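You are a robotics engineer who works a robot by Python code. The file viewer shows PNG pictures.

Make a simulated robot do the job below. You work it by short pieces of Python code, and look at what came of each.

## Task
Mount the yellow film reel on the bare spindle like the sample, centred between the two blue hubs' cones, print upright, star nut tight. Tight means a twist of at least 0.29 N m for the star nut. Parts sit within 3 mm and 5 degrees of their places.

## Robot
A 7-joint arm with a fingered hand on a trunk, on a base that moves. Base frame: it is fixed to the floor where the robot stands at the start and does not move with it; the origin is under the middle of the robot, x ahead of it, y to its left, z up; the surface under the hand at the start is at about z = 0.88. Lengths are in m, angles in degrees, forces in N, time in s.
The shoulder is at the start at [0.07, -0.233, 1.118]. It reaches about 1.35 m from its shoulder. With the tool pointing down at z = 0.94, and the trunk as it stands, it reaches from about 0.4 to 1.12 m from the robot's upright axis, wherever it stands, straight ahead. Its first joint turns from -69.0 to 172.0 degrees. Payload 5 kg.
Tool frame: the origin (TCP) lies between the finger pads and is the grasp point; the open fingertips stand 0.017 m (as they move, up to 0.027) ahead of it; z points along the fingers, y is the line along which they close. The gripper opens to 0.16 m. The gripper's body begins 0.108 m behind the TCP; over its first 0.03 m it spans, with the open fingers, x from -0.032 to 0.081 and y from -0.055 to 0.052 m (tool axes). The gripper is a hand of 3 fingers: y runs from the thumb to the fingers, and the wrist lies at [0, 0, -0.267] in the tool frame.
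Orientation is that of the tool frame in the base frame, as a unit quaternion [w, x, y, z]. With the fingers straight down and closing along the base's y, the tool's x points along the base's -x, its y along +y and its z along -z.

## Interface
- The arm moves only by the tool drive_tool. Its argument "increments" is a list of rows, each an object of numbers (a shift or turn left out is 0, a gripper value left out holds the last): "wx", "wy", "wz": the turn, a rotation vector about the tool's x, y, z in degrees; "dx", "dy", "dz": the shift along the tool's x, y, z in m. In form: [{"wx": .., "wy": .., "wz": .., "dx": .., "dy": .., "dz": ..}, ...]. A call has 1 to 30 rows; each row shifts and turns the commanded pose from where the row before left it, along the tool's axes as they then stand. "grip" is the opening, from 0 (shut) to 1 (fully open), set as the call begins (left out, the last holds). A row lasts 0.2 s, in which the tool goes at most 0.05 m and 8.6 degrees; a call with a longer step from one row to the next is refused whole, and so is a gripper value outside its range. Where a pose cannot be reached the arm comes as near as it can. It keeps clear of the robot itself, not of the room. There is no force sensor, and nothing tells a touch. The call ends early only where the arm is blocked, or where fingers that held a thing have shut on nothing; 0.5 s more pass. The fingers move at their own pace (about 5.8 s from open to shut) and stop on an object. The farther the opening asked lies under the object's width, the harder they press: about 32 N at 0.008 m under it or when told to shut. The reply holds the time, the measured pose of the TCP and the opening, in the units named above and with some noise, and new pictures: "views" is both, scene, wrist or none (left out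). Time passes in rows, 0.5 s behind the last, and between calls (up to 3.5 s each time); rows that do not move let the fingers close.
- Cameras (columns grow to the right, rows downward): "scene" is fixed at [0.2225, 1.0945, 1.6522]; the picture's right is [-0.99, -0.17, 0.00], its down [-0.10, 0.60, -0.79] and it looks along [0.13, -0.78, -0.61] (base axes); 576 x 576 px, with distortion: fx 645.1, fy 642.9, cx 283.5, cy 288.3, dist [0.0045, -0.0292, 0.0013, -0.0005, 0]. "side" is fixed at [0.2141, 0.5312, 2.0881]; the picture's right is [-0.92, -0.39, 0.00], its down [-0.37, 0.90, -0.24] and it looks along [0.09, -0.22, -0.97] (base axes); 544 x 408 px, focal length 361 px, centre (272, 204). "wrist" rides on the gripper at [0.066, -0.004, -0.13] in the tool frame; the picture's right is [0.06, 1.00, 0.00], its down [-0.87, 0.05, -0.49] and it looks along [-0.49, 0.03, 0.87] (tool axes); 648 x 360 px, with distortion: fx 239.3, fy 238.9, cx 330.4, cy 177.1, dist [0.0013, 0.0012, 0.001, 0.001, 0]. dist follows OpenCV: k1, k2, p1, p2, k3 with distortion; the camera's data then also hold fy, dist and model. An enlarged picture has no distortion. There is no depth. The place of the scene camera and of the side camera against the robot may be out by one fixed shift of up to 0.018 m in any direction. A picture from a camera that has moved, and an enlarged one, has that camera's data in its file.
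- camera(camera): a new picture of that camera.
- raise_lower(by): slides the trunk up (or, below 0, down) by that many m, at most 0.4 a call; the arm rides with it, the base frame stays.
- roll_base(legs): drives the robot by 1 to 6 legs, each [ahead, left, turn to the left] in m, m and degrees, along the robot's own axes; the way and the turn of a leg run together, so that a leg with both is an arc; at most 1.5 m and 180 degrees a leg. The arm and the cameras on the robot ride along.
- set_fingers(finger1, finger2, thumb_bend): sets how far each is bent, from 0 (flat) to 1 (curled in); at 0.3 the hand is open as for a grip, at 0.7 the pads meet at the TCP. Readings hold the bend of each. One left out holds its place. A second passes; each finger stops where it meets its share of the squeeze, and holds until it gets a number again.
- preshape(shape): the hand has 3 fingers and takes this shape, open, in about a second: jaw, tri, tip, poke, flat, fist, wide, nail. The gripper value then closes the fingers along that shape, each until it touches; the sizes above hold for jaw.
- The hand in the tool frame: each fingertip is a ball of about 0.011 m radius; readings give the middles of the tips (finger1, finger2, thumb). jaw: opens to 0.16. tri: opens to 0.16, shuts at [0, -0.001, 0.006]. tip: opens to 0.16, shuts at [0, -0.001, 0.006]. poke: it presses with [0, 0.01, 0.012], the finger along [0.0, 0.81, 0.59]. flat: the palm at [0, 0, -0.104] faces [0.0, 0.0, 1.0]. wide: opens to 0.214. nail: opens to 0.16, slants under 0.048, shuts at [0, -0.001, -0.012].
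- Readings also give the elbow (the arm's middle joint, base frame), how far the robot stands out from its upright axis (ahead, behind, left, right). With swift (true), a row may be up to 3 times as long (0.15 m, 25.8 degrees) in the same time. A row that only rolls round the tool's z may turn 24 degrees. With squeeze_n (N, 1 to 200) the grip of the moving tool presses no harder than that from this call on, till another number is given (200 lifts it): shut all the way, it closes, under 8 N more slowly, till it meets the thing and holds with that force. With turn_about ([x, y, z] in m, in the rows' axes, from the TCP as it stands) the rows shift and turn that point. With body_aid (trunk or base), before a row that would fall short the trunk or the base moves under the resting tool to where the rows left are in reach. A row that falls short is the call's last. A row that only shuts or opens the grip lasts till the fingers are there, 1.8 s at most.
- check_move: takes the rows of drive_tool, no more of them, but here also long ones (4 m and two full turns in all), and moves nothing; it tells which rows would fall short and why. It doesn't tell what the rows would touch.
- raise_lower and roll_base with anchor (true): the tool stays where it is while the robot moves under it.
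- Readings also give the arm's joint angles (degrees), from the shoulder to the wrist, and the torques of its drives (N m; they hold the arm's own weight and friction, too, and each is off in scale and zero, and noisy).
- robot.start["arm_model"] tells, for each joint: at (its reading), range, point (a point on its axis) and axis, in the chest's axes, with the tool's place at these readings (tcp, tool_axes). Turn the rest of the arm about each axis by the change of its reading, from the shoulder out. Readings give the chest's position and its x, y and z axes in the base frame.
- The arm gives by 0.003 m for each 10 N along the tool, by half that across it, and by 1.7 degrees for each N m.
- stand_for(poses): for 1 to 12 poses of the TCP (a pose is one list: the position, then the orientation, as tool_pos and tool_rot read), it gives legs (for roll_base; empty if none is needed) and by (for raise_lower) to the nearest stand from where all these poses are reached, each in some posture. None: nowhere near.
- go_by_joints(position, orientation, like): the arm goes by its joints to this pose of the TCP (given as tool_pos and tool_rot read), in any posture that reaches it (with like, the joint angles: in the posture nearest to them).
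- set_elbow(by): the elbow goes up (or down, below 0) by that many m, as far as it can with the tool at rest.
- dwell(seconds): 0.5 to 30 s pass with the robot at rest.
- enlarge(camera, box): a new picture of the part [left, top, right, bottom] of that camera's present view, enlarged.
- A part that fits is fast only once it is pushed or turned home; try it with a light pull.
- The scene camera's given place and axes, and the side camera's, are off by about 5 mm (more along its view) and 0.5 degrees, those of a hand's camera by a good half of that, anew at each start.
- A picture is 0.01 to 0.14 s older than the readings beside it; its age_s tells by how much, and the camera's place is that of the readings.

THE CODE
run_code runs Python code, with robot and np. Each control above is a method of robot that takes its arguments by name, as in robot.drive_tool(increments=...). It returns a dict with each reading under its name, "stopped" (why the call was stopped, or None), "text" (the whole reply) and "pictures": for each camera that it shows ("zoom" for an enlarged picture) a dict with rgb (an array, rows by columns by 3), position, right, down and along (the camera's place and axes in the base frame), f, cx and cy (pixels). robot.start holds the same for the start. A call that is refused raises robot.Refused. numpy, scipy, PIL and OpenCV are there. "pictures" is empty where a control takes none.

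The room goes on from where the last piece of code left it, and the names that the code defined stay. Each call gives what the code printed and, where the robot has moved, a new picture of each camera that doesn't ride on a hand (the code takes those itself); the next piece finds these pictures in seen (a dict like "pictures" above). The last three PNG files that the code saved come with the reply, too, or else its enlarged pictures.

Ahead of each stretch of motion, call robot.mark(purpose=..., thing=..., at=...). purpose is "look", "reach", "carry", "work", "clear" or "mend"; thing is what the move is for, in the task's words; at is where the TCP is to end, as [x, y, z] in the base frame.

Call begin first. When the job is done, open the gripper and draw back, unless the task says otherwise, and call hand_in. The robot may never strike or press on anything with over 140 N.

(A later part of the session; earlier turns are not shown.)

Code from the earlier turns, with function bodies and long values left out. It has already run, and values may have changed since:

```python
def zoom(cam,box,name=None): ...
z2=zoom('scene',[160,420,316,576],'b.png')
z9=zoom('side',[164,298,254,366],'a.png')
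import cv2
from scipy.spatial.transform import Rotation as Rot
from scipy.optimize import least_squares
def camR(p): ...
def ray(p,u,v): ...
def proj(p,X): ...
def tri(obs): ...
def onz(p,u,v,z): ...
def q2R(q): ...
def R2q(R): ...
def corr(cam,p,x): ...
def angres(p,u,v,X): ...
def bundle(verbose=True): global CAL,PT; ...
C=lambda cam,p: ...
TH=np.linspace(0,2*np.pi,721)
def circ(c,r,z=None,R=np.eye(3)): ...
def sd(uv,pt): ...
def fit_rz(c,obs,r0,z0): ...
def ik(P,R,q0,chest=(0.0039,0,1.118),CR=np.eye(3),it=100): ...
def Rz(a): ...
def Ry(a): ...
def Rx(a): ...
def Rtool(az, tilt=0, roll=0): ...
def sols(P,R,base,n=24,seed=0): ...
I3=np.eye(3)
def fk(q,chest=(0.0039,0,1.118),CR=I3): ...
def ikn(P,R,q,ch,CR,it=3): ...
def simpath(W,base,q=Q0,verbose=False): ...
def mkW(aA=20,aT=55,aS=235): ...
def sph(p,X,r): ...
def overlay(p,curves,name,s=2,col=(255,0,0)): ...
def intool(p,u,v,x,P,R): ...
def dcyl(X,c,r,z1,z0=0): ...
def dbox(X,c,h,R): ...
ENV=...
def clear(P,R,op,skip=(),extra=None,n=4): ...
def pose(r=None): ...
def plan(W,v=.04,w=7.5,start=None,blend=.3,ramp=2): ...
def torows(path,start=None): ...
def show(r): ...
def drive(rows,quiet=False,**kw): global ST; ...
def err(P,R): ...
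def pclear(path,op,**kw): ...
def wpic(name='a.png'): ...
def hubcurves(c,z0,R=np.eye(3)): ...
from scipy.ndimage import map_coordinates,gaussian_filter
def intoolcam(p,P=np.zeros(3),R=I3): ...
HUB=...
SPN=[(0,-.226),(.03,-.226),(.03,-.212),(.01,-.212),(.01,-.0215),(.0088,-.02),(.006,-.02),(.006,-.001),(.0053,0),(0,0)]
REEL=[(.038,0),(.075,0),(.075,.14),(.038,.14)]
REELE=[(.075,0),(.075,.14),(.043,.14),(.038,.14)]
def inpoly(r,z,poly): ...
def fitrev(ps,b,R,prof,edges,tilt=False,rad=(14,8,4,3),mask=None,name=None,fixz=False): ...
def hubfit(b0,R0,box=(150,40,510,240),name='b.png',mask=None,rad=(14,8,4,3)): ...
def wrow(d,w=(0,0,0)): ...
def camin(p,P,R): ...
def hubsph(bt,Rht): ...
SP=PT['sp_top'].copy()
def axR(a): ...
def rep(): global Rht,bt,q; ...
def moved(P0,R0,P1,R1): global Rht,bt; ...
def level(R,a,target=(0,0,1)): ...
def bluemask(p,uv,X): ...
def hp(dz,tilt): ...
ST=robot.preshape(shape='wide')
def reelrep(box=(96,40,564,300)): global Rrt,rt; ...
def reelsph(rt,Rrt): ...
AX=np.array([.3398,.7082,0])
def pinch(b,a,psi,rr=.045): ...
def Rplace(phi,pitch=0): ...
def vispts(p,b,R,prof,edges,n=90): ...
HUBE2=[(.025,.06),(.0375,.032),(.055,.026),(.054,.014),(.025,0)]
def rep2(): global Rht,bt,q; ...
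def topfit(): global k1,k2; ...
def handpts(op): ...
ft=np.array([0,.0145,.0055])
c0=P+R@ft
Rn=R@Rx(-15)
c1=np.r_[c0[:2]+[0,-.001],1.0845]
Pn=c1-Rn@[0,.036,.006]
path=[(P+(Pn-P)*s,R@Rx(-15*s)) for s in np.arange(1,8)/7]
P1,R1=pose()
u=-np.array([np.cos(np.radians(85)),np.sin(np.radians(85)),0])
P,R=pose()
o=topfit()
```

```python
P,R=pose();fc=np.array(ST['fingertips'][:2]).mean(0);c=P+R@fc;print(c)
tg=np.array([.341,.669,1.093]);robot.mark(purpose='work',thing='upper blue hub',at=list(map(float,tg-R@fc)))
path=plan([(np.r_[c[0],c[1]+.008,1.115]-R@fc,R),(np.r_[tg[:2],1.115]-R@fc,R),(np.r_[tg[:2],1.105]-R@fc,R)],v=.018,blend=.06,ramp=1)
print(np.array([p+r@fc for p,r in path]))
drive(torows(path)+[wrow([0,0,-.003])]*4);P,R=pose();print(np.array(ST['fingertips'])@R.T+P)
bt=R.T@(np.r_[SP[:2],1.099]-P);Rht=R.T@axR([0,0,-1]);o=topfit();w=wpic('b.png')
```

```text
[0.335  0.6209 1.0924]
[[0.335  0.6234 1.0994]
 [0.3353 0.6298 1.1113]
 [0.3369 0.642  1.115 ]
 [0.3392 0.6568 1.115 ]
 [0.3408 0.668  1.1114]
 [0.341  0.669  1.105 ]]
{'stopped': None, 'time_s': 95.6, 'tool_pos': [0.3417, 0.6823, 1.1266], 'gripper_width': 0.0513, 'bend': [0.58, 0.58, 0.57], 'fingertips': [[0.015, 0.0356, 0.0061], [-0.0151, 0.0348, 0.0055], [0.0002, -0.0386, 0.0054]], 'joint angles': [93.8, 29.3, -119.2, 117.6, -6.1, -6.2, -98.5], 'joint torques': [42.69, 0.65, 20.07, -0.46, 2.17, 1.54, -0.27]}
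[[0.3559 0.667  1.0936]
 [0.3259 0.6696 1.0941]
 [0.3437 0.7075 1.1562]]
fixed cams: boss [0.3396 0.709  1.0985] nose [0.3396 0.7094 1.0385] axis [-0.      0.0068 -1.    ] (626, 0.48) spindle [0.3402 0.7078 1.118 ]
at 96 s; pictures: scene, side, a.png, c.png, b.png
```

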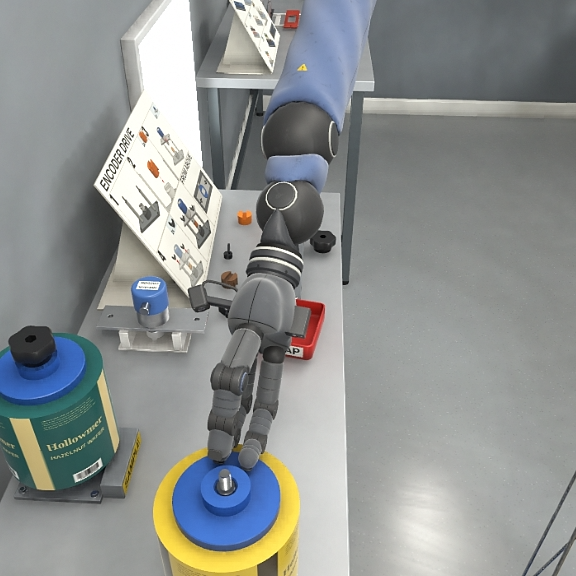

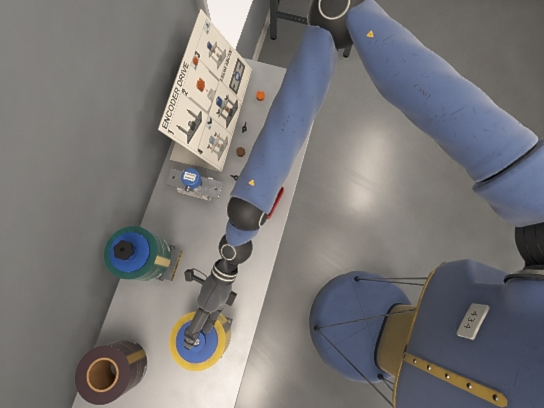

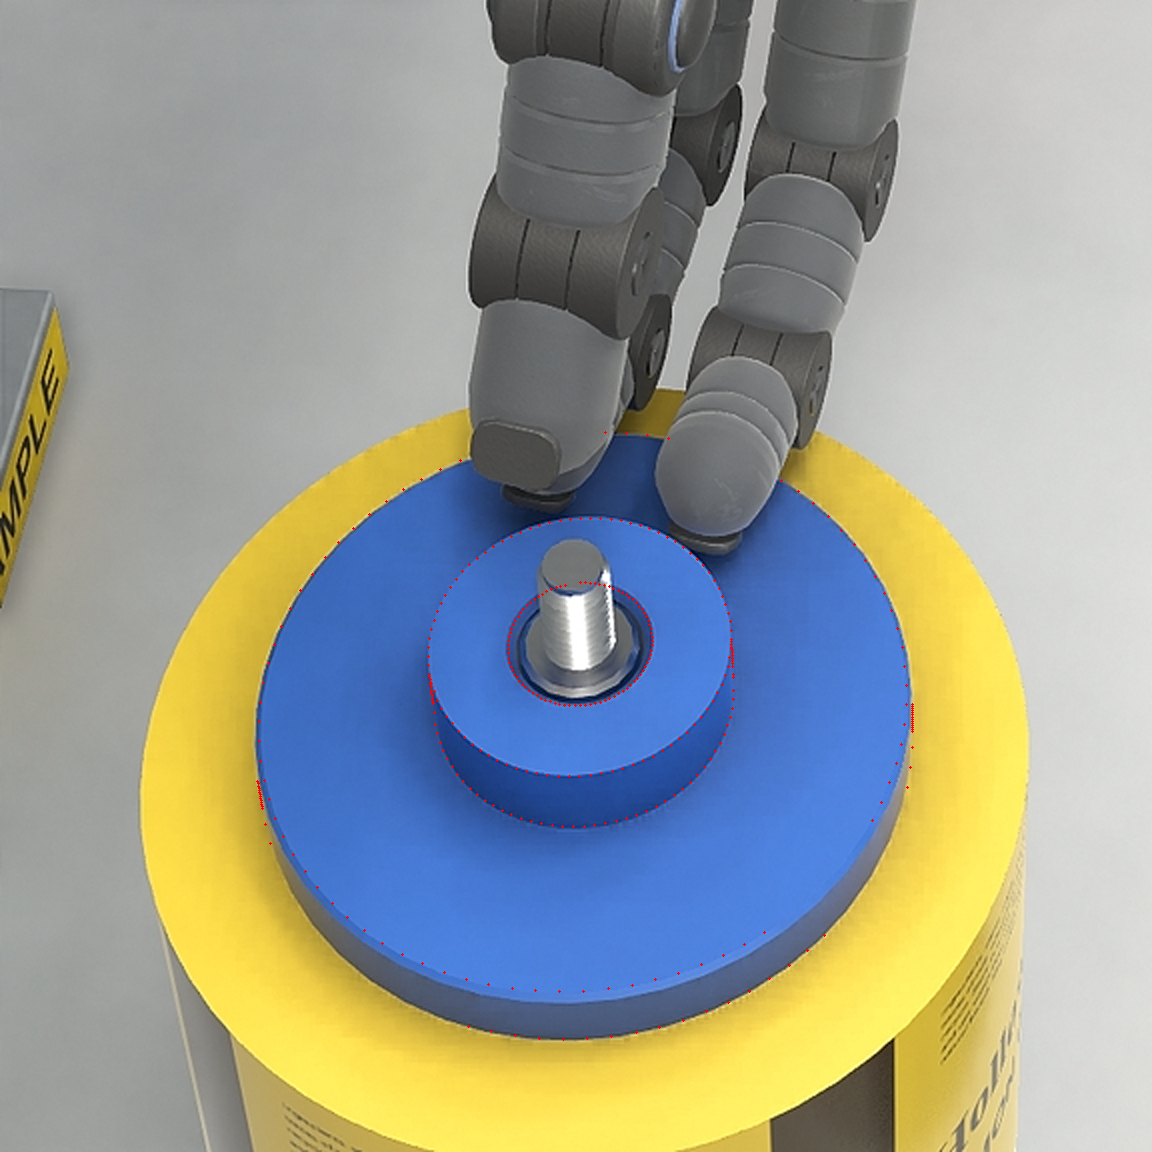

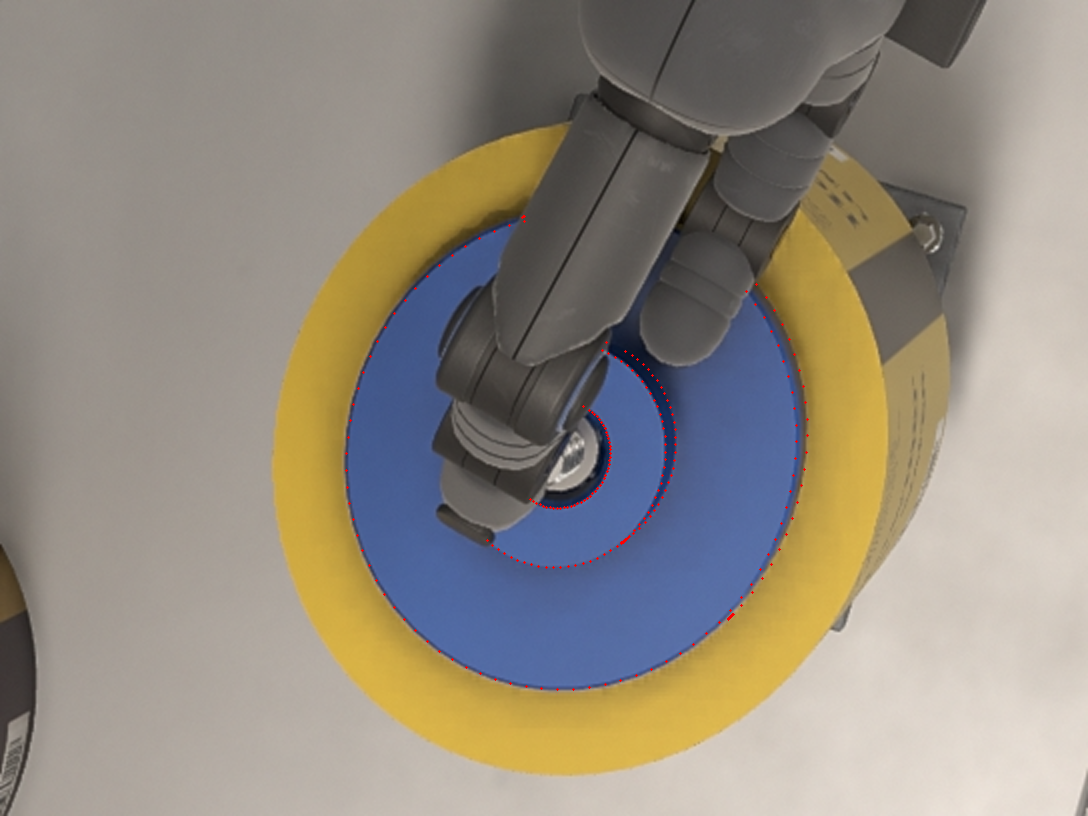

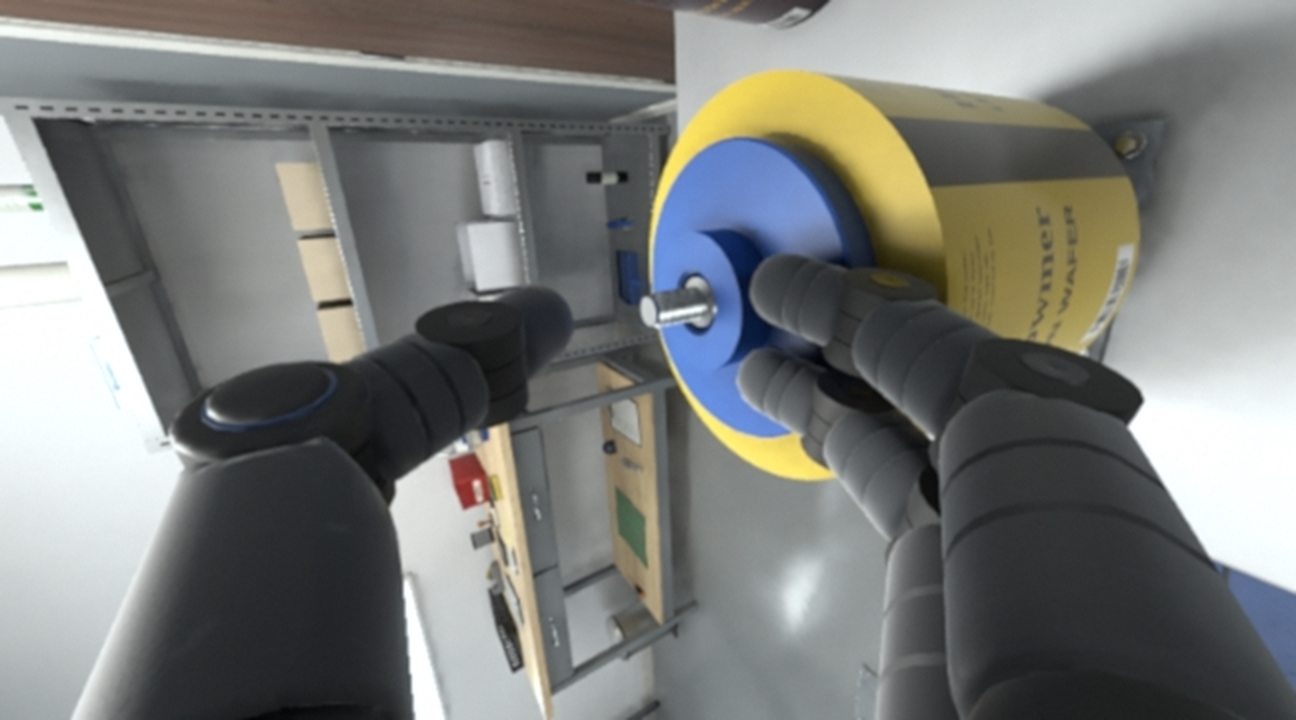

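```python
ENV['reel']=lambda X:np.minimum(np.minimum(dcyl(X,AX,.0755,1.072),dcyl(X,AX,.055,1.0845)),dcyl(X,AX,.025,1.0985))
NT=np.array([.3312,-.0428,.8832]);RN=Rtool(338);PN=NT+[0,0,.020+.0055];PN1=PN+[0,0,.06]
P,R=pose();robot.mark(purpose='reach',thing='star nut',at=list(map(float,PN)))
path=plan([(P+[0,-.015,.04],R),([.34,.45,1.16],Rplace(80,50)),([.32,.0,1.11],RN),(PN1+[0,0,.06],RN),(PN1,RN)],blend=.12);rows=torows(path)
pc=pclear(path[1:],.075);print(len(rows),pc,clear(PN,RN,.075,n=5));ck=robot.check_move(increments=rows+[{'dz':.06}])['text'];print(ck)
print(simpath([('a',p,r) for p,r in path[3::3]],(-.301,.483,0,1.498),ST['joint angles'],verbose=True))
```

```text
24 [('reel', 0.0177), ('nut', 0.0445), ('spindle', 0.0463), ('post1', 0.0467), ('dpl', 0.0623)] [('dpl', 0.0082), ('nut', 0.0094), ('table', 0.01), ('post1', 0.0268), ('post2', 0.0894)]
every row is in reach
fingertips at the last pose, as now bent (base frame): [[0.335, -0.081, 0.902], [0.307, -0.07, 0.902], [0.348, -0.007, 0.903]]
a 21 [  99.   38. -118.  123.  -16.   -2.  -96.] [ 0.23 -0.07  1.56] [0.31 0.31 1.39]
a 18 [ 104.   47. -119.  126.  -28.    1.  -96.] [ 0.17 -0.14  1.58] [0.3  0.24 1.43]
a 18 [ 107.   55. -119.  126.  -41.    5.  -97.] [ 0.11 -0.19  1.59] [0.29 0.17 1.46]
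a 18 [ 110.   61. -120.  125.  -54.    7. -101.] [ 0.06 -0.22  1.59] [0.29 0.12 1.47]
a 19 [ 112.   65. -122.  121.  -65.    6. -107.] [ 0.02 -0.25  1.58] [0.3  0.06 1.48]
a 11 [ 113.   68. -125.  116.  -73.    3. -113.] [ 0.   -0.26  1.57] [0.32 0.01 1.46]
a 14 [ 104.   68. -126.  108.  -67.   -2. -120.] [ 0.01 -0.26  1.54] [ 0.33 -0.04  1.37]
[21.4717 18.4724 17.8381 18.3349 18.5846 10.613  13.7133]
at 96 s; pictures: scene, side
```

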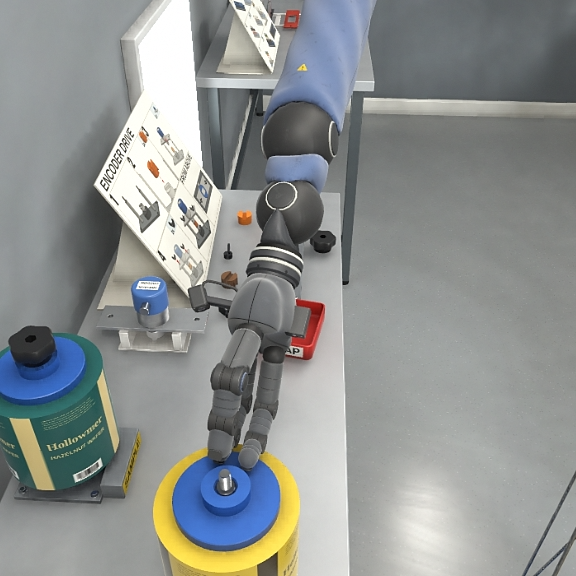

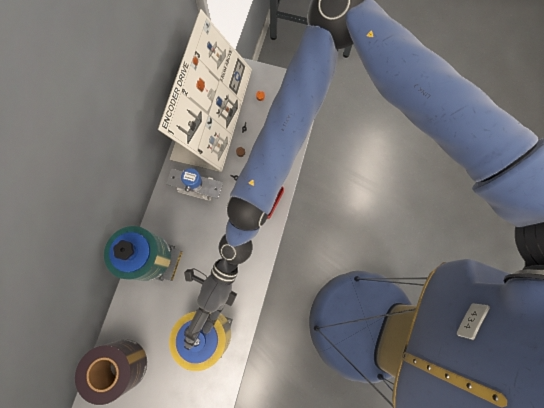

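```python
drive(rows,grip=.35,squeeze_n=20);err(PN1,RN);P,R=pose()
n1=zoom('wrist',[240,70,420,170]);n2=zoom('scene',[275,180,371,276],'a.png')
def nutcurves(b,R,ph):
    r=.0257+.0023*np.cos(6*(TH-np.radians(ph)))
    return [b+np.c_[(r-.001)*np.cos(TH),(r-.001)*np.sin(TH),.029+0*TH]@R.T,circ(b+.029*R[:,2],.0065,R=R),circ(b,.019,R=R)]
overlay(intoolcam(n1,P,R),nutcurves(NT,I3,8),'b.png')
k1=zoom('scene',[140,406,310,576],'c.png');k2=zoom('side',[144,300,244,375])
o=fitrev([C('scene',k1),C('side',k2)],o[0],o[1],HUB,HUBE2+[(.0119,0),(.025,.014)],rad=(6,4,3),tilt=True,mask=bluemask);print('upper hub',o[0],o[1][:,2],o[2])
o5=fitrev([C('scene',k1),C('side',k2)],AX+[0,0,.9318],I3,REEL,REELE[:2],rad=(6,4,3),tilt=True);print('reel',o5[0],o5[1][:,2],o5[2])
```

```text
{'stopped': None, 'time_s': 100.8, 'tool_pos': [0.3326, -0.0436, 0.9682], 'gripper_width': 0.0746, 'bend': [0.51, 0.51, 0.51], 'fingertips': [[0.0148, 0.0479, 0.0063], [-0.0144, 0.0487, 0.0058], [0.0006, -0.0486, 0.0048]], 'joint angles': [98.1, 67.7, -122.6, 107.4, -65.3, -4.6, -120.2], 'joint torques': [30.1, -4.68, 18.48, -2.64, -0.19, 1.24, -0.29]}
err mm [ 1.4 -0.8 -0.5] deg [-0.09  0.13  0.1 ]
upper hub [0.3397 0.709  1.0985] [-0.0004  0.0098 -1.    ] (780, 0.47)
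reel [0.3394 0.7101 0.9314] [ 0.0017 -0.0037  1.    ] (267, 0.25)
at 101 s; pictures: scene, side, a.png, b.png, c.png
```

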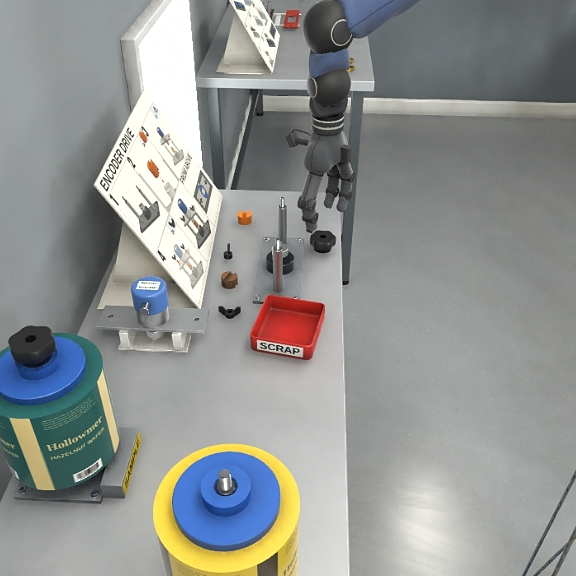

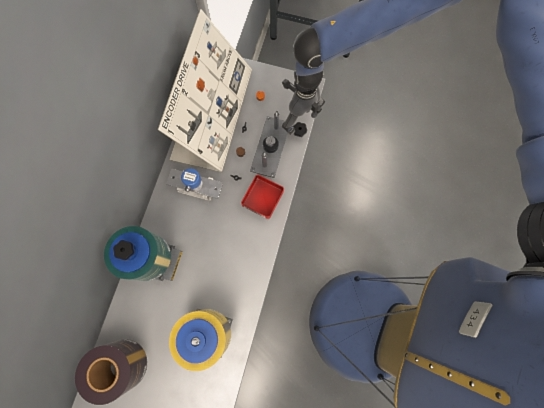

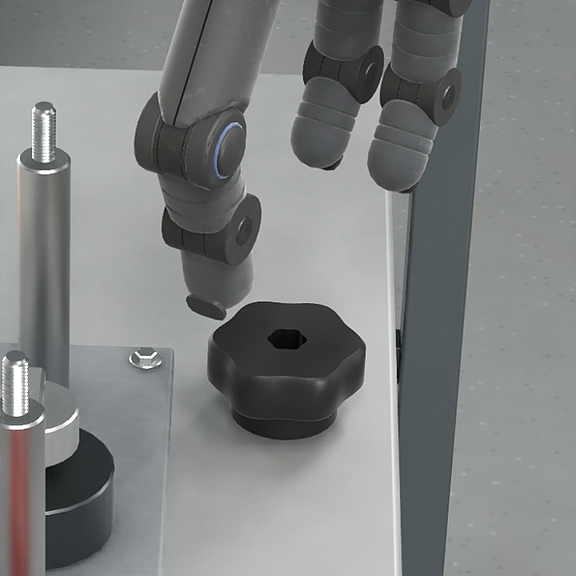

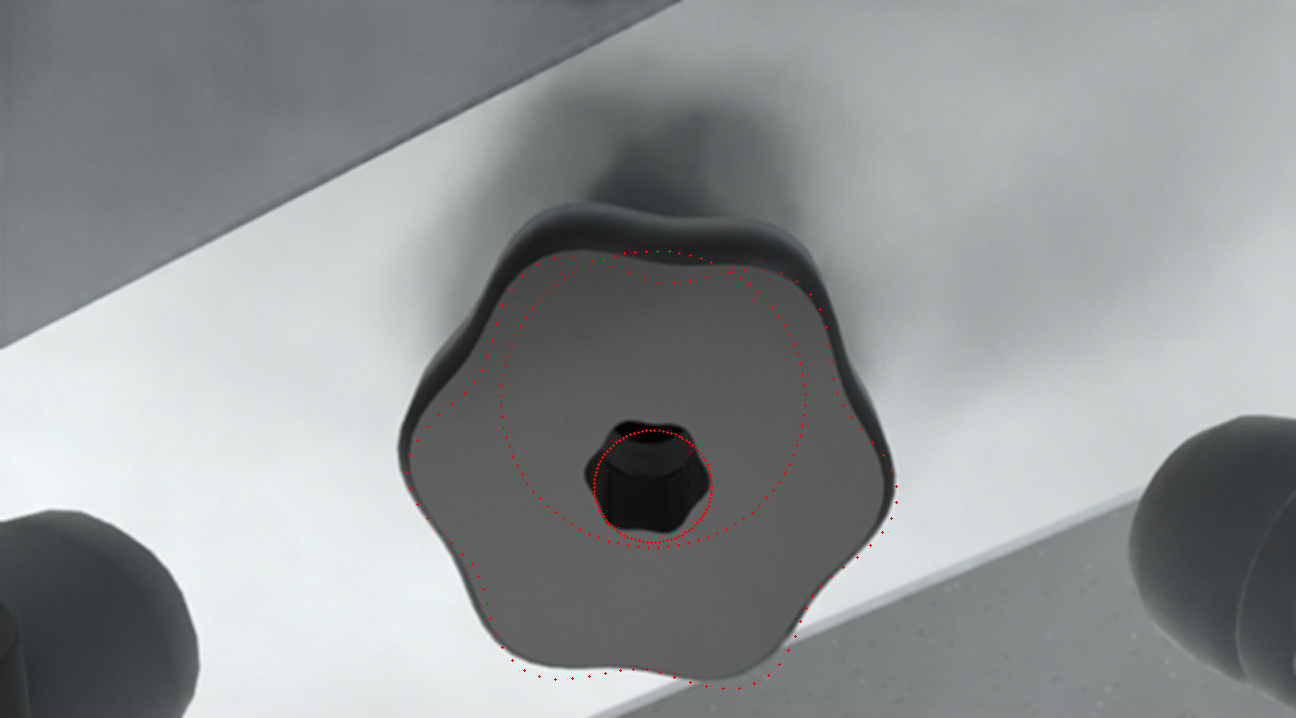

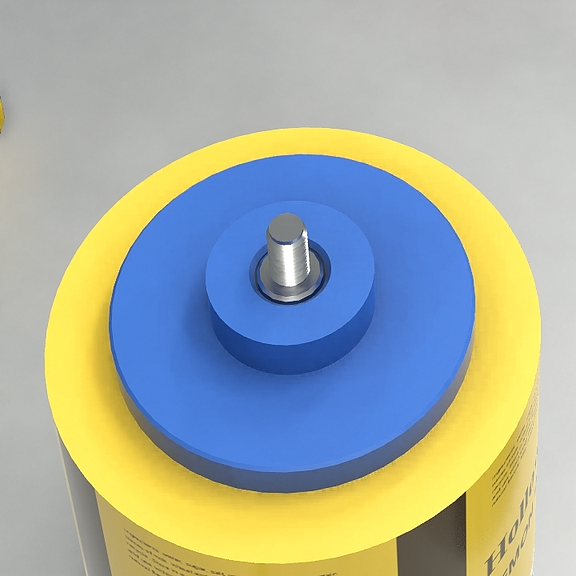

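```python
NS=np.array([.0249,.0018,.0063,.0005])
def starpts(x,NS,n=120):
    th=np.linspace(0,2*np.pi,n,endpoint=False);o=[]
    for a,b in(NS[:2],NS[2:]):
        r=a+b*np.cos(6*th);o.append(np.c_[r*np.cos(th),r*np.sin(th),0*th])
    return [c@Rot.from_rotvec([x[4],x[5],0]).as_matrix().dot(Rz(np.degrees(x[3]))).T+x[:3] for c in o]
def fitstar(ps,x,NS,free=(0,1,2,3),shape=False,rad=(8,5,3,2),name=None):
    x=np.array(x,float);NS=NS.copy();ims=[gaussian_filter(np.log(p['rgb'].astype(float).mean(2)+15),1) for p in ps]
    for rr in rad:
        D=[]
        for p,im in zip(ps,ims):
            cs=[proj(p,c) for c in starpts(x,NS)];uv=np.concatenate(cs);t=np.concatenate([np.roll(c,-1,0)-np.roll(c,1,0) for c in cs]);t/=np.linalg.norm(t,axis=1)[:,None];nn=np.c_[-t[:,1],t[:,0]]
            s=np.arange(-rr,rr+.01,.25);S=uv[:,None]+nn[:,None]*s[None,:,None]-.5;v=map_coordinates(im,[S[...,1],S[...,0]],order=2,mode='nearest')
            g=np.abs(np.gradient(v,axis=1))*4;k=(g*np.exp(-.5*(s/rr)**2)).argmax(1);ok=(g[np.arange(len(k)),k]>.02)&(k>0)&(k<len(s)-1);D.append((p,uv+nn*s[k][:,None],nn,ok))
        def un(y):
            x2=x.copy();x2[list(free)]+=y[:len(free)];return x2,NS+(y[len(free):] if shape else 0)
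        def f(y):
            X=np.concatenate(starpts(*un(y)));return np.concatenate([((proj(p,X)-m)*nn).sum(1)[ok] for p,m,nn,ok in D])
        s_=least_squares(f,np.zeros(len(free)+4*shape),loss='cauchy',f_scale=max(.7,rr/4),x_scale=.001);x,NS=un(s_.x)
    if name:
        for p,nm in zip(ps,name):overlay(p,[c[::2] for c in starpts(x,NS)],nm)
    return x,NS,(len(s_.fun),round(float(np.median(np.abs(s_.fun))),2))
P,R=pose();zt=P[2]-.9125;c=onz(intoolcam(n1),647.5/2,477/2,zt)
xn,NS,q=fitstar([intoolcam(n1)],np.r_[c,np.pi/2,0,0],NS,free=(0,1,3),shape=True,rad=(4,3,2));print(xn,NS,q)
d=np.array([xn[0],xn[1]-.0012,zt+.009-.0055]);print(d)
drive(torows(plan([(P+R@d,R@Rz(np.degrees(xn[3])-90))],v=.02)))
n3=zoom('wrist',[222,100,438,220]);x2,_,q=fitstar([intoolcam(n3)],np.r_[xn[:3]-d,np.pi/2,0,0],NS,name=['b.png']);print(x2,q,xn[:3]-d)
n2=zoom('scene',[275,180,371,276],'a.png')
```

```text
[-0.0005 -0.001   0.0557  1.6045  0.      0.    ] [0.0248 0.0014 0.0064 0.0004] (240, 0.24)
[-0.0005 -0.0022  0.0592]
{'stopped': None, 'time_s': 102.1, 'tool_pos': [0.3331, -0.0407, 0.9082], 'gripper_width': 0.0746, 'bend': [0.51, 0.51, 0.51], 'fingertips': [[0.0148, 0.0479, 0.0063], [-0.0144, 0.0487, 0.0058], [0.0006, -0.0486, 0.0048]], 'joint angles': [92.3, 65.7, -122.8, 104.1, -60.0, -6.4, -119.6], 'joint torques': [30.89, 0.24, 17.57, -1.75, -0.17, 1.16, -0.15]}
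[-0.0005  0.0021 -0.0027  1.5719  0.      0.    ] (239, 0.04) [ 0.      0.0012 -0.0035]
at 102 s; pictures: scene, side, b.png, a.png
```

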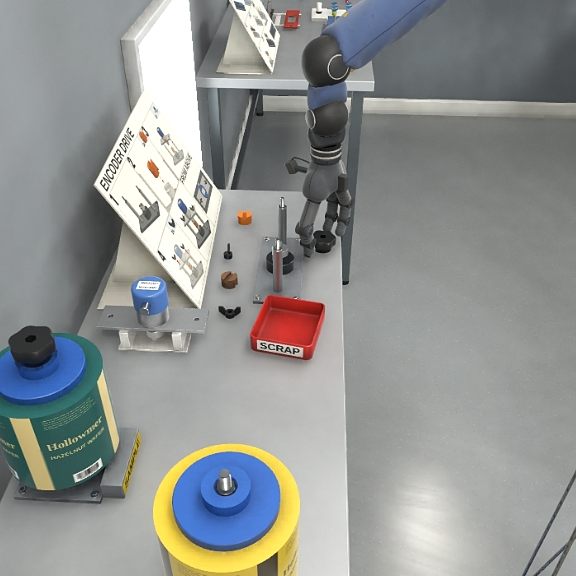

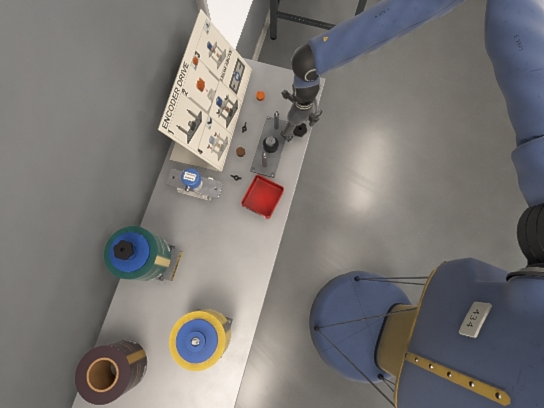

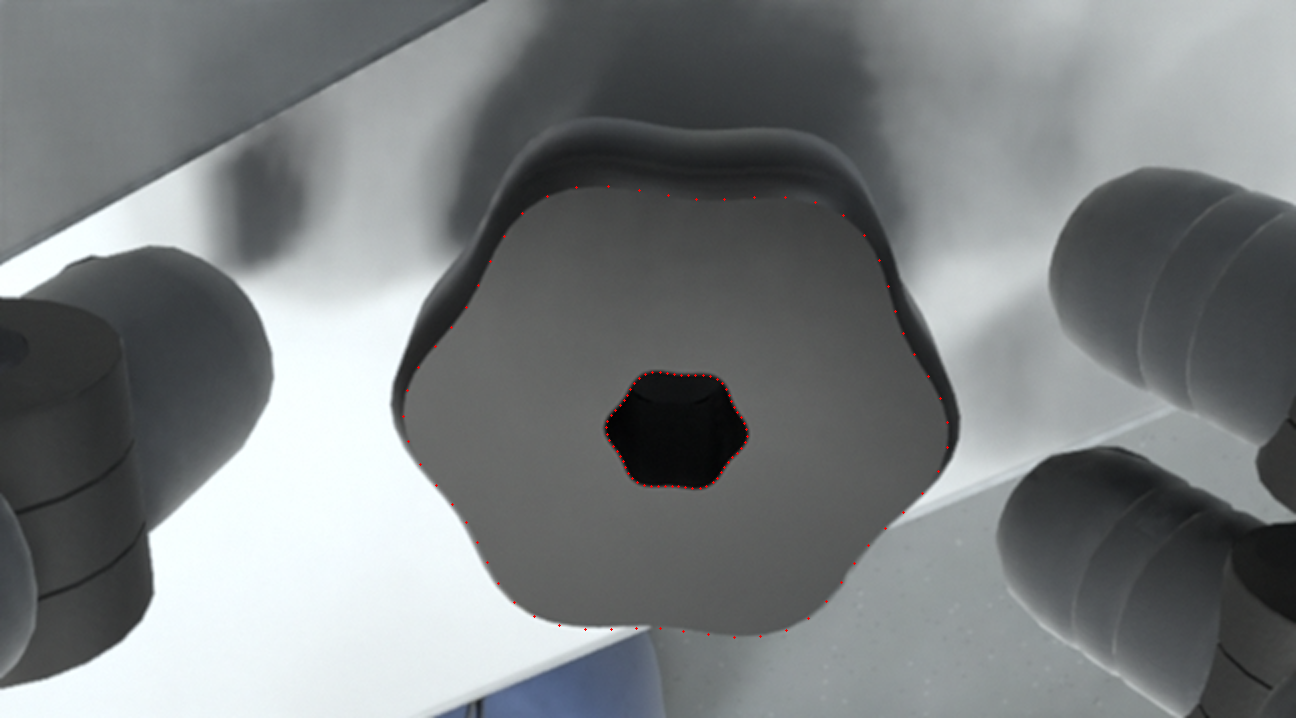

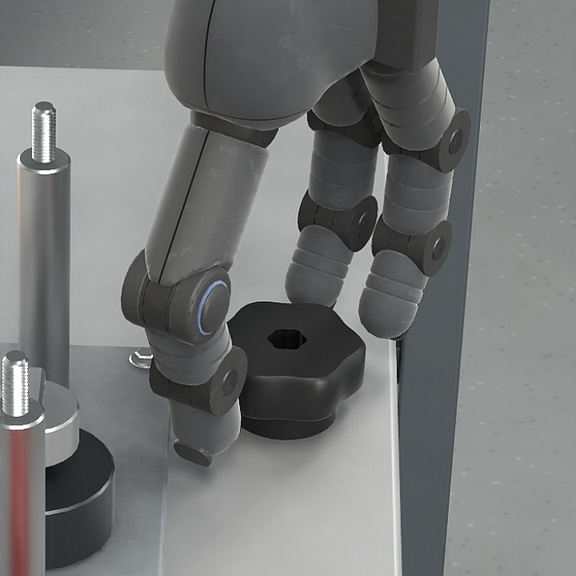

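```python
def nutrep(x0=None,rad=(12,8,5,3,2)):
    global xn
    f=zoom('wrist',[222,100,438,220]);x,_,q=fitstar([intoolcam(f)],xn if x0 is None else x0,NS,rad=rad)
    xn,_,q=fitstar([intoolcam(f)],x,NS,free=range(6),rad=(4,3,2),name=['b.png']);P,R=pose();a=Rot.from_rotvec([xn[4],xn[5],0]).as_matrix()[:,2]
    print('nut top in tool',xn[:3],'phase',round(np.degrees(xn[3]),1),'tilt',np.round(np.degrees(xn[4:]),2),q,'world',R@xn[:3]+P,R@a);return a
drive([{'dz':.002,'dy':-.0007,'dx':-.0004},{},{},{},{},{}],grip=0,squeeze_n=20);xn=x2+[0,.001,-.002,0,0,0];an=nutrep()
robot.mark(purpose='carry',thing='star nut',at=[.34,.708,1.142])
drive([{'dz':-.003},{'dz':-.005},{'dz':-.003}]);an=nutrep();n2=zoom('scene',[275,180,371,276],'a.png')
```

```text
{'stopped': None, 'time_s': 103.8, 'tool_pos': [0.3341, -0.0395, 0.9076], 'gripper_width': 0.0433, 'bend': [0.58, 0.59, 0.6], 'fingertips': [[0.015, 0.034, 0.0063], [-0.0155, 0.0326, 0.0067], [-0.0001, -0.0323, 0.0055]], 'joint angles': [92.0, 65.5, -122.8, 104.0, -59.8, -6.4, -119.5], 'joint torques': [30.15, -1.15, 17.2, -2.24, -0.22, 1.28, -0.23]}
nut top in tool [ 0.0002  0.0005 -0.0048] phase 92.2 tilt [0.19 0.64] (234, 0.23) world [ 0.3341 -0.0401  0.9124] [ 0.0066  0.0037 -1.    ]
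{'stopped': None, 'time_s': 105.0, 'tool_pos': [0.3332, -0.0395, 0.9182], 'gripper_width': 0.0426, 'bend': [0.59, 0.59, 0.6], 'fingertips': [[0.0153, 0.0326, 0.0063], [-0.0148, 0.0321, 0.0052], [0.0, -0.031, 0.0037]], 'joint angles': [92.8, 66.0, -122.3, 104.7, -60.9, -6.2, -119.3], 'joint torques': [31.16, -1.3, 17.24, -1.98, -0.14, 1.36, -0.31]}
nut top in tool [ 0.0001  0.0012 -0.0054] phase 92.6 tilt [1.07 0.61] (222, 0.05) world [ 0.3328 -0.0406  0.9236] [ 0.0122  0.0179 -0.9998]
at 105 s; pictures: scene, side, b.png, a.png
```

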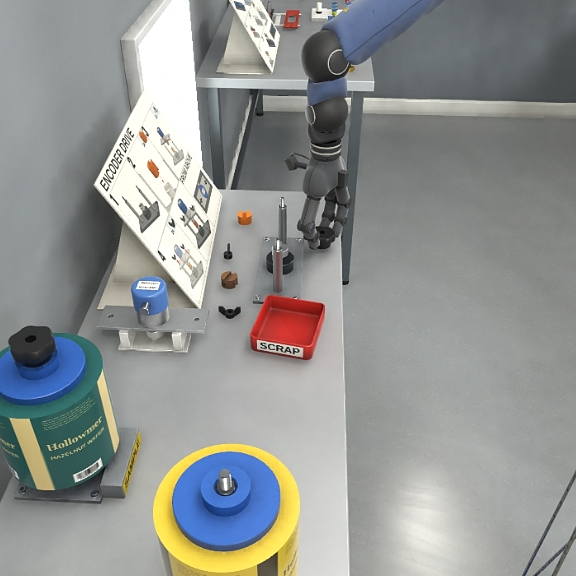

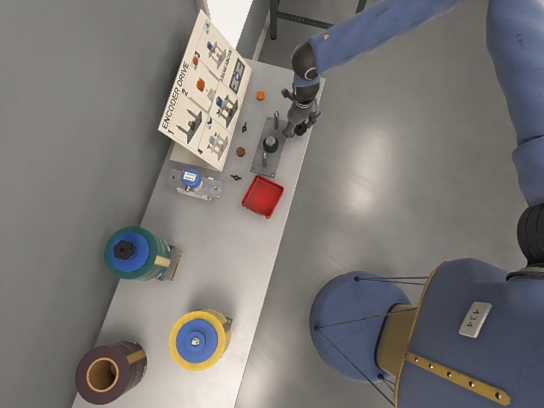

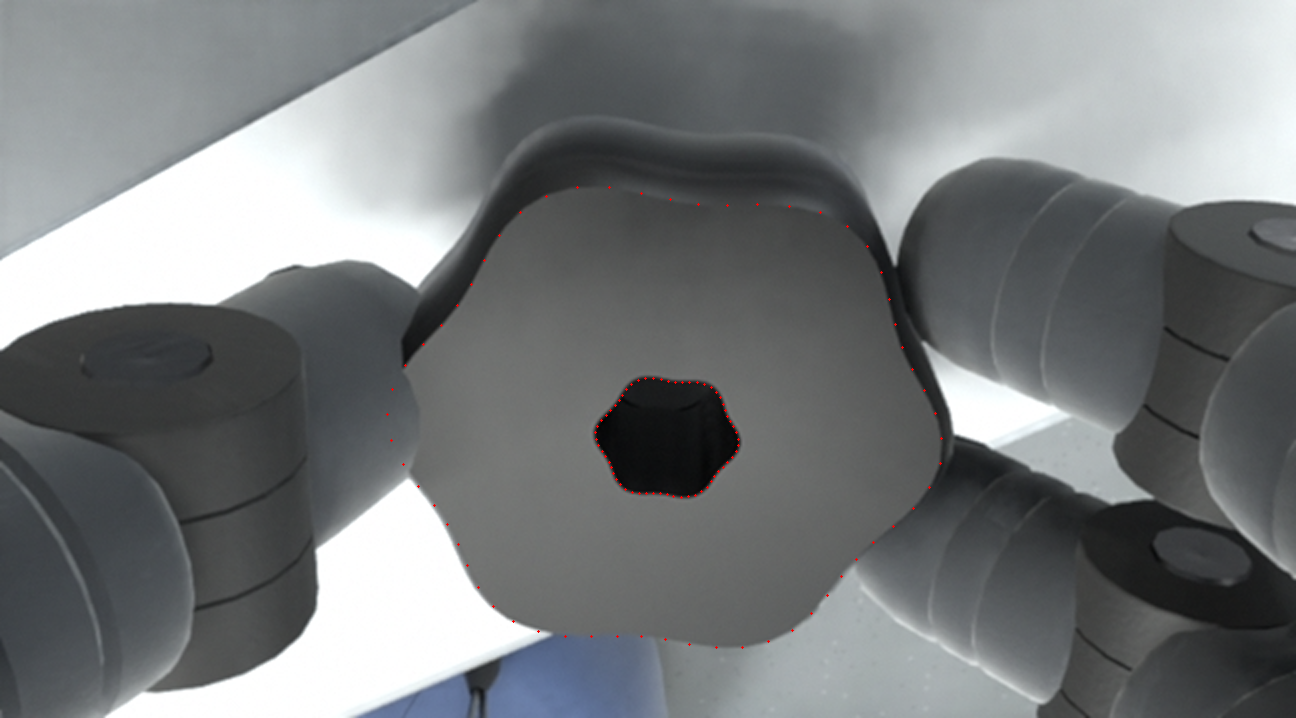

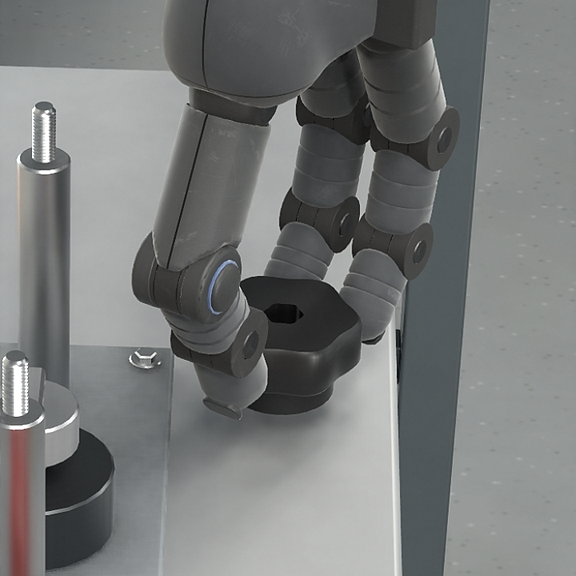

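```python
ENV.pop('nut',None)
P,R=pose();RS=level(Rtool(72),an,(0,0,-1));nb=xn[:3]+an*.03;PS=SP+[0,0,.009]-RS@nb
path=plan([(P+[0,0,.15],R),([.33,.35,1.16],Rtool(25)),(PS+[0,-.02,.03],RS),(PS,RS)],v=.04,blend=.15);rows=torows(path)
pc=pclear(path,.043,extra=np.array([[0,0,.005,.028],[0,0,.012,.014]]));print(len(rows),pc);ck=robot.check_move(increments=rows[:30])['text'];print(ck)
if 'every row' in ck and pc[0][1]>0:
    drive(rows);err(PS,RS);an=nutrep();n4=zoom('scene',[160,390,290,520],'a.png');n5=zoom('side',[154,305,244,373],'c.png');print(ST['text'])
```

```text
26 [('spindle', 0.0005), ('table', 0.0132), ('dpl', 0.0196), ('reel', 0.02), ('post1', 0.036)]
every row is in reach
fingertips at the last pose, as now bent (base frame): [[0.374, 0.713, 1.142], [0.364, 0.685, 1.143], [0.308, 0.718, 1.143]]
{'stopped': None, 'time_s': 111.3, 'tool_pos': [0.3356, 0.7075, 1.1472], 'gripper_width': 0.0426, 'bend': [0.59, 0.59, 0.6], 'fingertips': [[0.0153, 0.0326, 0.0063], [-0.0148, 0.0321, 0.0052], [0.0, -0.031, 0.0037]], 'joint angles': [108.1, -2.8, -109.7, 99.3, -68.3, 13.4, -150.4], 'joint torques': [43.66, 5.25, 18.88, -6.77, -0.08, 1.13, -0.22]}
err mm [-3.6 -0.5 -4.3] deg [-0.16 -0.23  0.18]
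nut top in tool [ 0.0001  0.0012 -0.0055] phase 92.6 tilt [0.84 0.92] (232, 0.25) world [0.3366 0.7074 1.1527] [ 0.0095  0.0012 -1.    ]
time_s: 111.3
tool_pos: [0.3356, 0.7075, 1.1472]
tool_rot: [0.013, 0.808, 0.589, 0.002]
gripper_width: 0.0426
shape: wide
bend: [0.59, 0.59, 0.6]
fingertips: [[0.0153, 0.0326, 0.0063], [-0.0148, 0.0321, 0.0052], [0.0, -0.031, 0.0037]]
joint angles: [108.1, -2.8, -109.7, 99.3, -68.3, 13.4, -150.4]
joint torques: [43.66, 5.25, 18.88, -6.77, -0.08, 1.13, -0.22]
elbow: [0.3086, 0.3116, 1.6616]
joints allow a turn about the tool's z of: [320.0, -30.0]
trunk travel left (down, up): [-0.888, 0.052]
robot x, y, heading: [-0.3008, 0.4828, 0.3]
stands out: [0.72, 0.28, 0.317, 0.307]
chest position: [-0.2927, 0.4807, 1.4974]
chest axes: [[1.0, 0.0024, -0.0049], [-0.0024, 1.0, 0.0007], [0.0049, -0.0007, 1.0]]
at 111 s; pictures: scene, side, b.png, a.png, c.png
```

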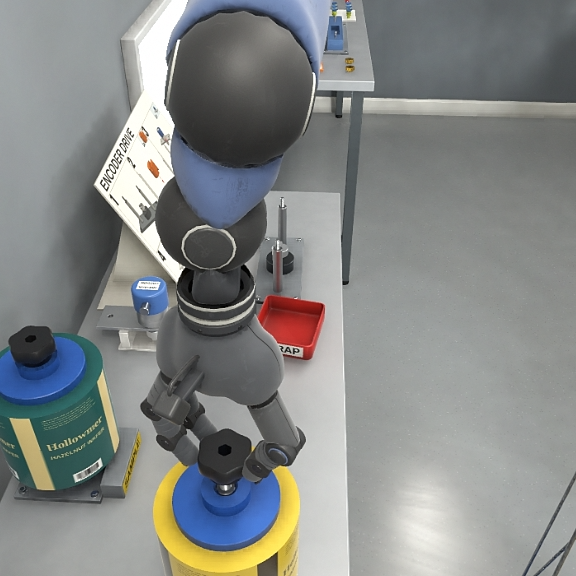

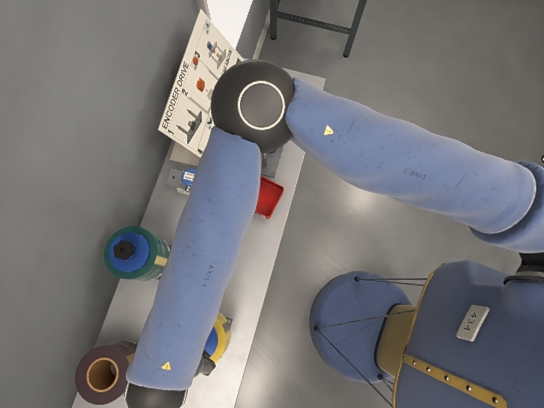

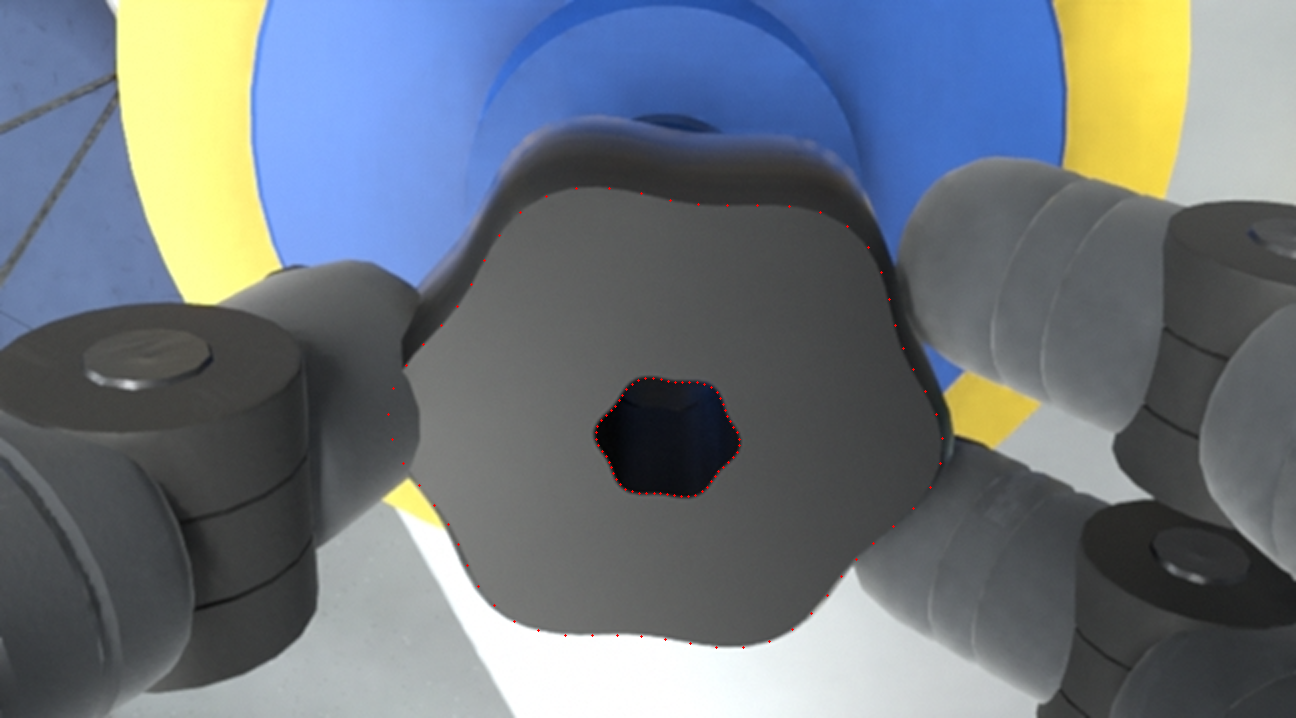

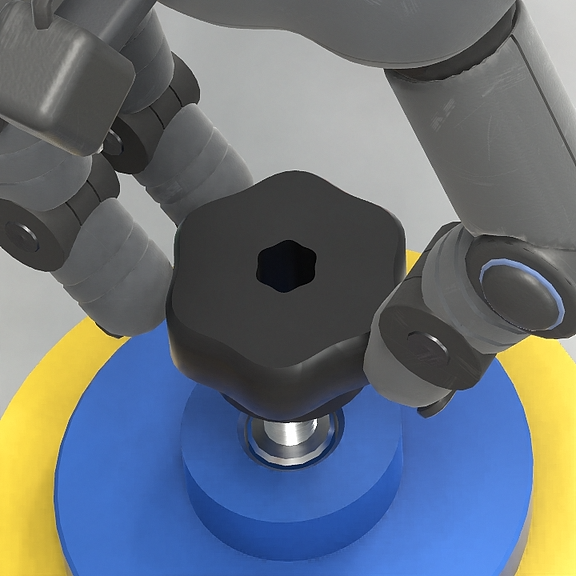

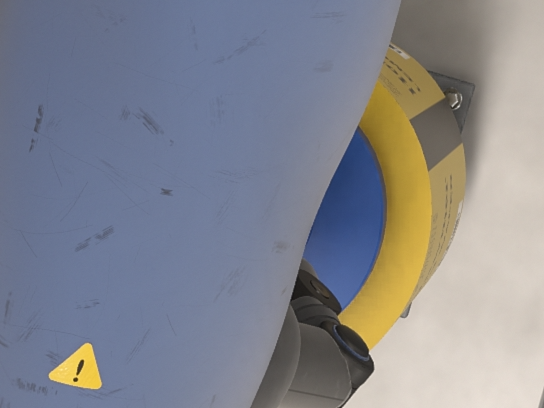

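```python
os_=fitrev([C('scene',k1),C('side',k2),C('scene',z2),C('side',z9)],SP,I3,SPN[3:]+[(0,-.212)],[(.0053,0)],rad=(3,2,2),mask=lambda p,uv,X:X[:,2]>-.02);print('stud top',os_[0],os_[2])
SP2=os_[0];UH=o[0].copy()
def brightmask(p,uv,X):
    im=p['rgb'].astype(int);m=((im.max(2)-im.min(2))<30)&(im.mean(2)<150);m=cv2.dilate(m.astype(np.uint8),np.ones((7,7),np.uint8))
    u=np.clip(uv[:,0].astype(int),0,m.shape[1]-1);v=np.clip(uv[:,1].astype(int),0,m.shape[0]-1);return m[v,u]==0
def truepose(name='a.png'):
    P,R=pose();f=zoom('wrist',[132,10,528,230]);wc=intoolcam(f,P,R)
    b,_,q=fitrev([wc],UH,axR([0,0,-1]),HUB,[(.025,0),(.025,.014),(.0119,0),(.055,.015),(.055,.026)],rad=(10,6,4,2),mask=brightmask,name=[name] if name else None)
    b2,_,q2=fitrev([wc],[UH[0],UH[1],UH[2]-.1668]+(b-UH),I3,REEL,[(.075,.14)],rad=(8,4,2),mask=brightmask)
    print('hub seen',b,q,'reel top seen',b2+[0,0,.14],q2);return P+UH-b,R
Pt_,Rt_=truepose();nt=Pt_+Rt_@xn[:3];print('true tool',Pt_,'nut top',nt,'bottom',nt+.03*Rt_@an)
ph=np.arctan2(*(Rt_@[np.cos(xn[3]),np.sin(xn[3]),0])[1::-1])
xs,_,q=fitstar([C('scene',n4)],np.r_[nt,ph,0,0],NS,free=(0,1,3),rad=(14,8,5,3,2),name=['c.png']);print('scene, z fixed',xs,q)
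xs2,_,q=fitstar([C('scene',n4)],xs,NS,free=range(6),rad=(3,2));print('scene free',xs2,q)
```

```text
stud top [0.34   0.7084 1.118 ] (461, 0.4)
hub seen [0.3384 0.7096 1.0968] (159, 0.2) reel top seen [0.3385 0.7104 1.071 ] (45, 0.03)
true tool [0.3369 0.7069 1.1489] nut top [0.338  0.7068 1.1544] bottom [0.3383 0.7068 1.1244]
scene, z fixed [ 0.3381  0.7079  1.1544 -0.3867  0.      0.    ] (231, 0.49)
scene free [ 0.3378  0.7087  1.1556 -0.3605  0.02   -0.0052] (230, 0.44)
at 111 s; pictures: a.png, c.png
```

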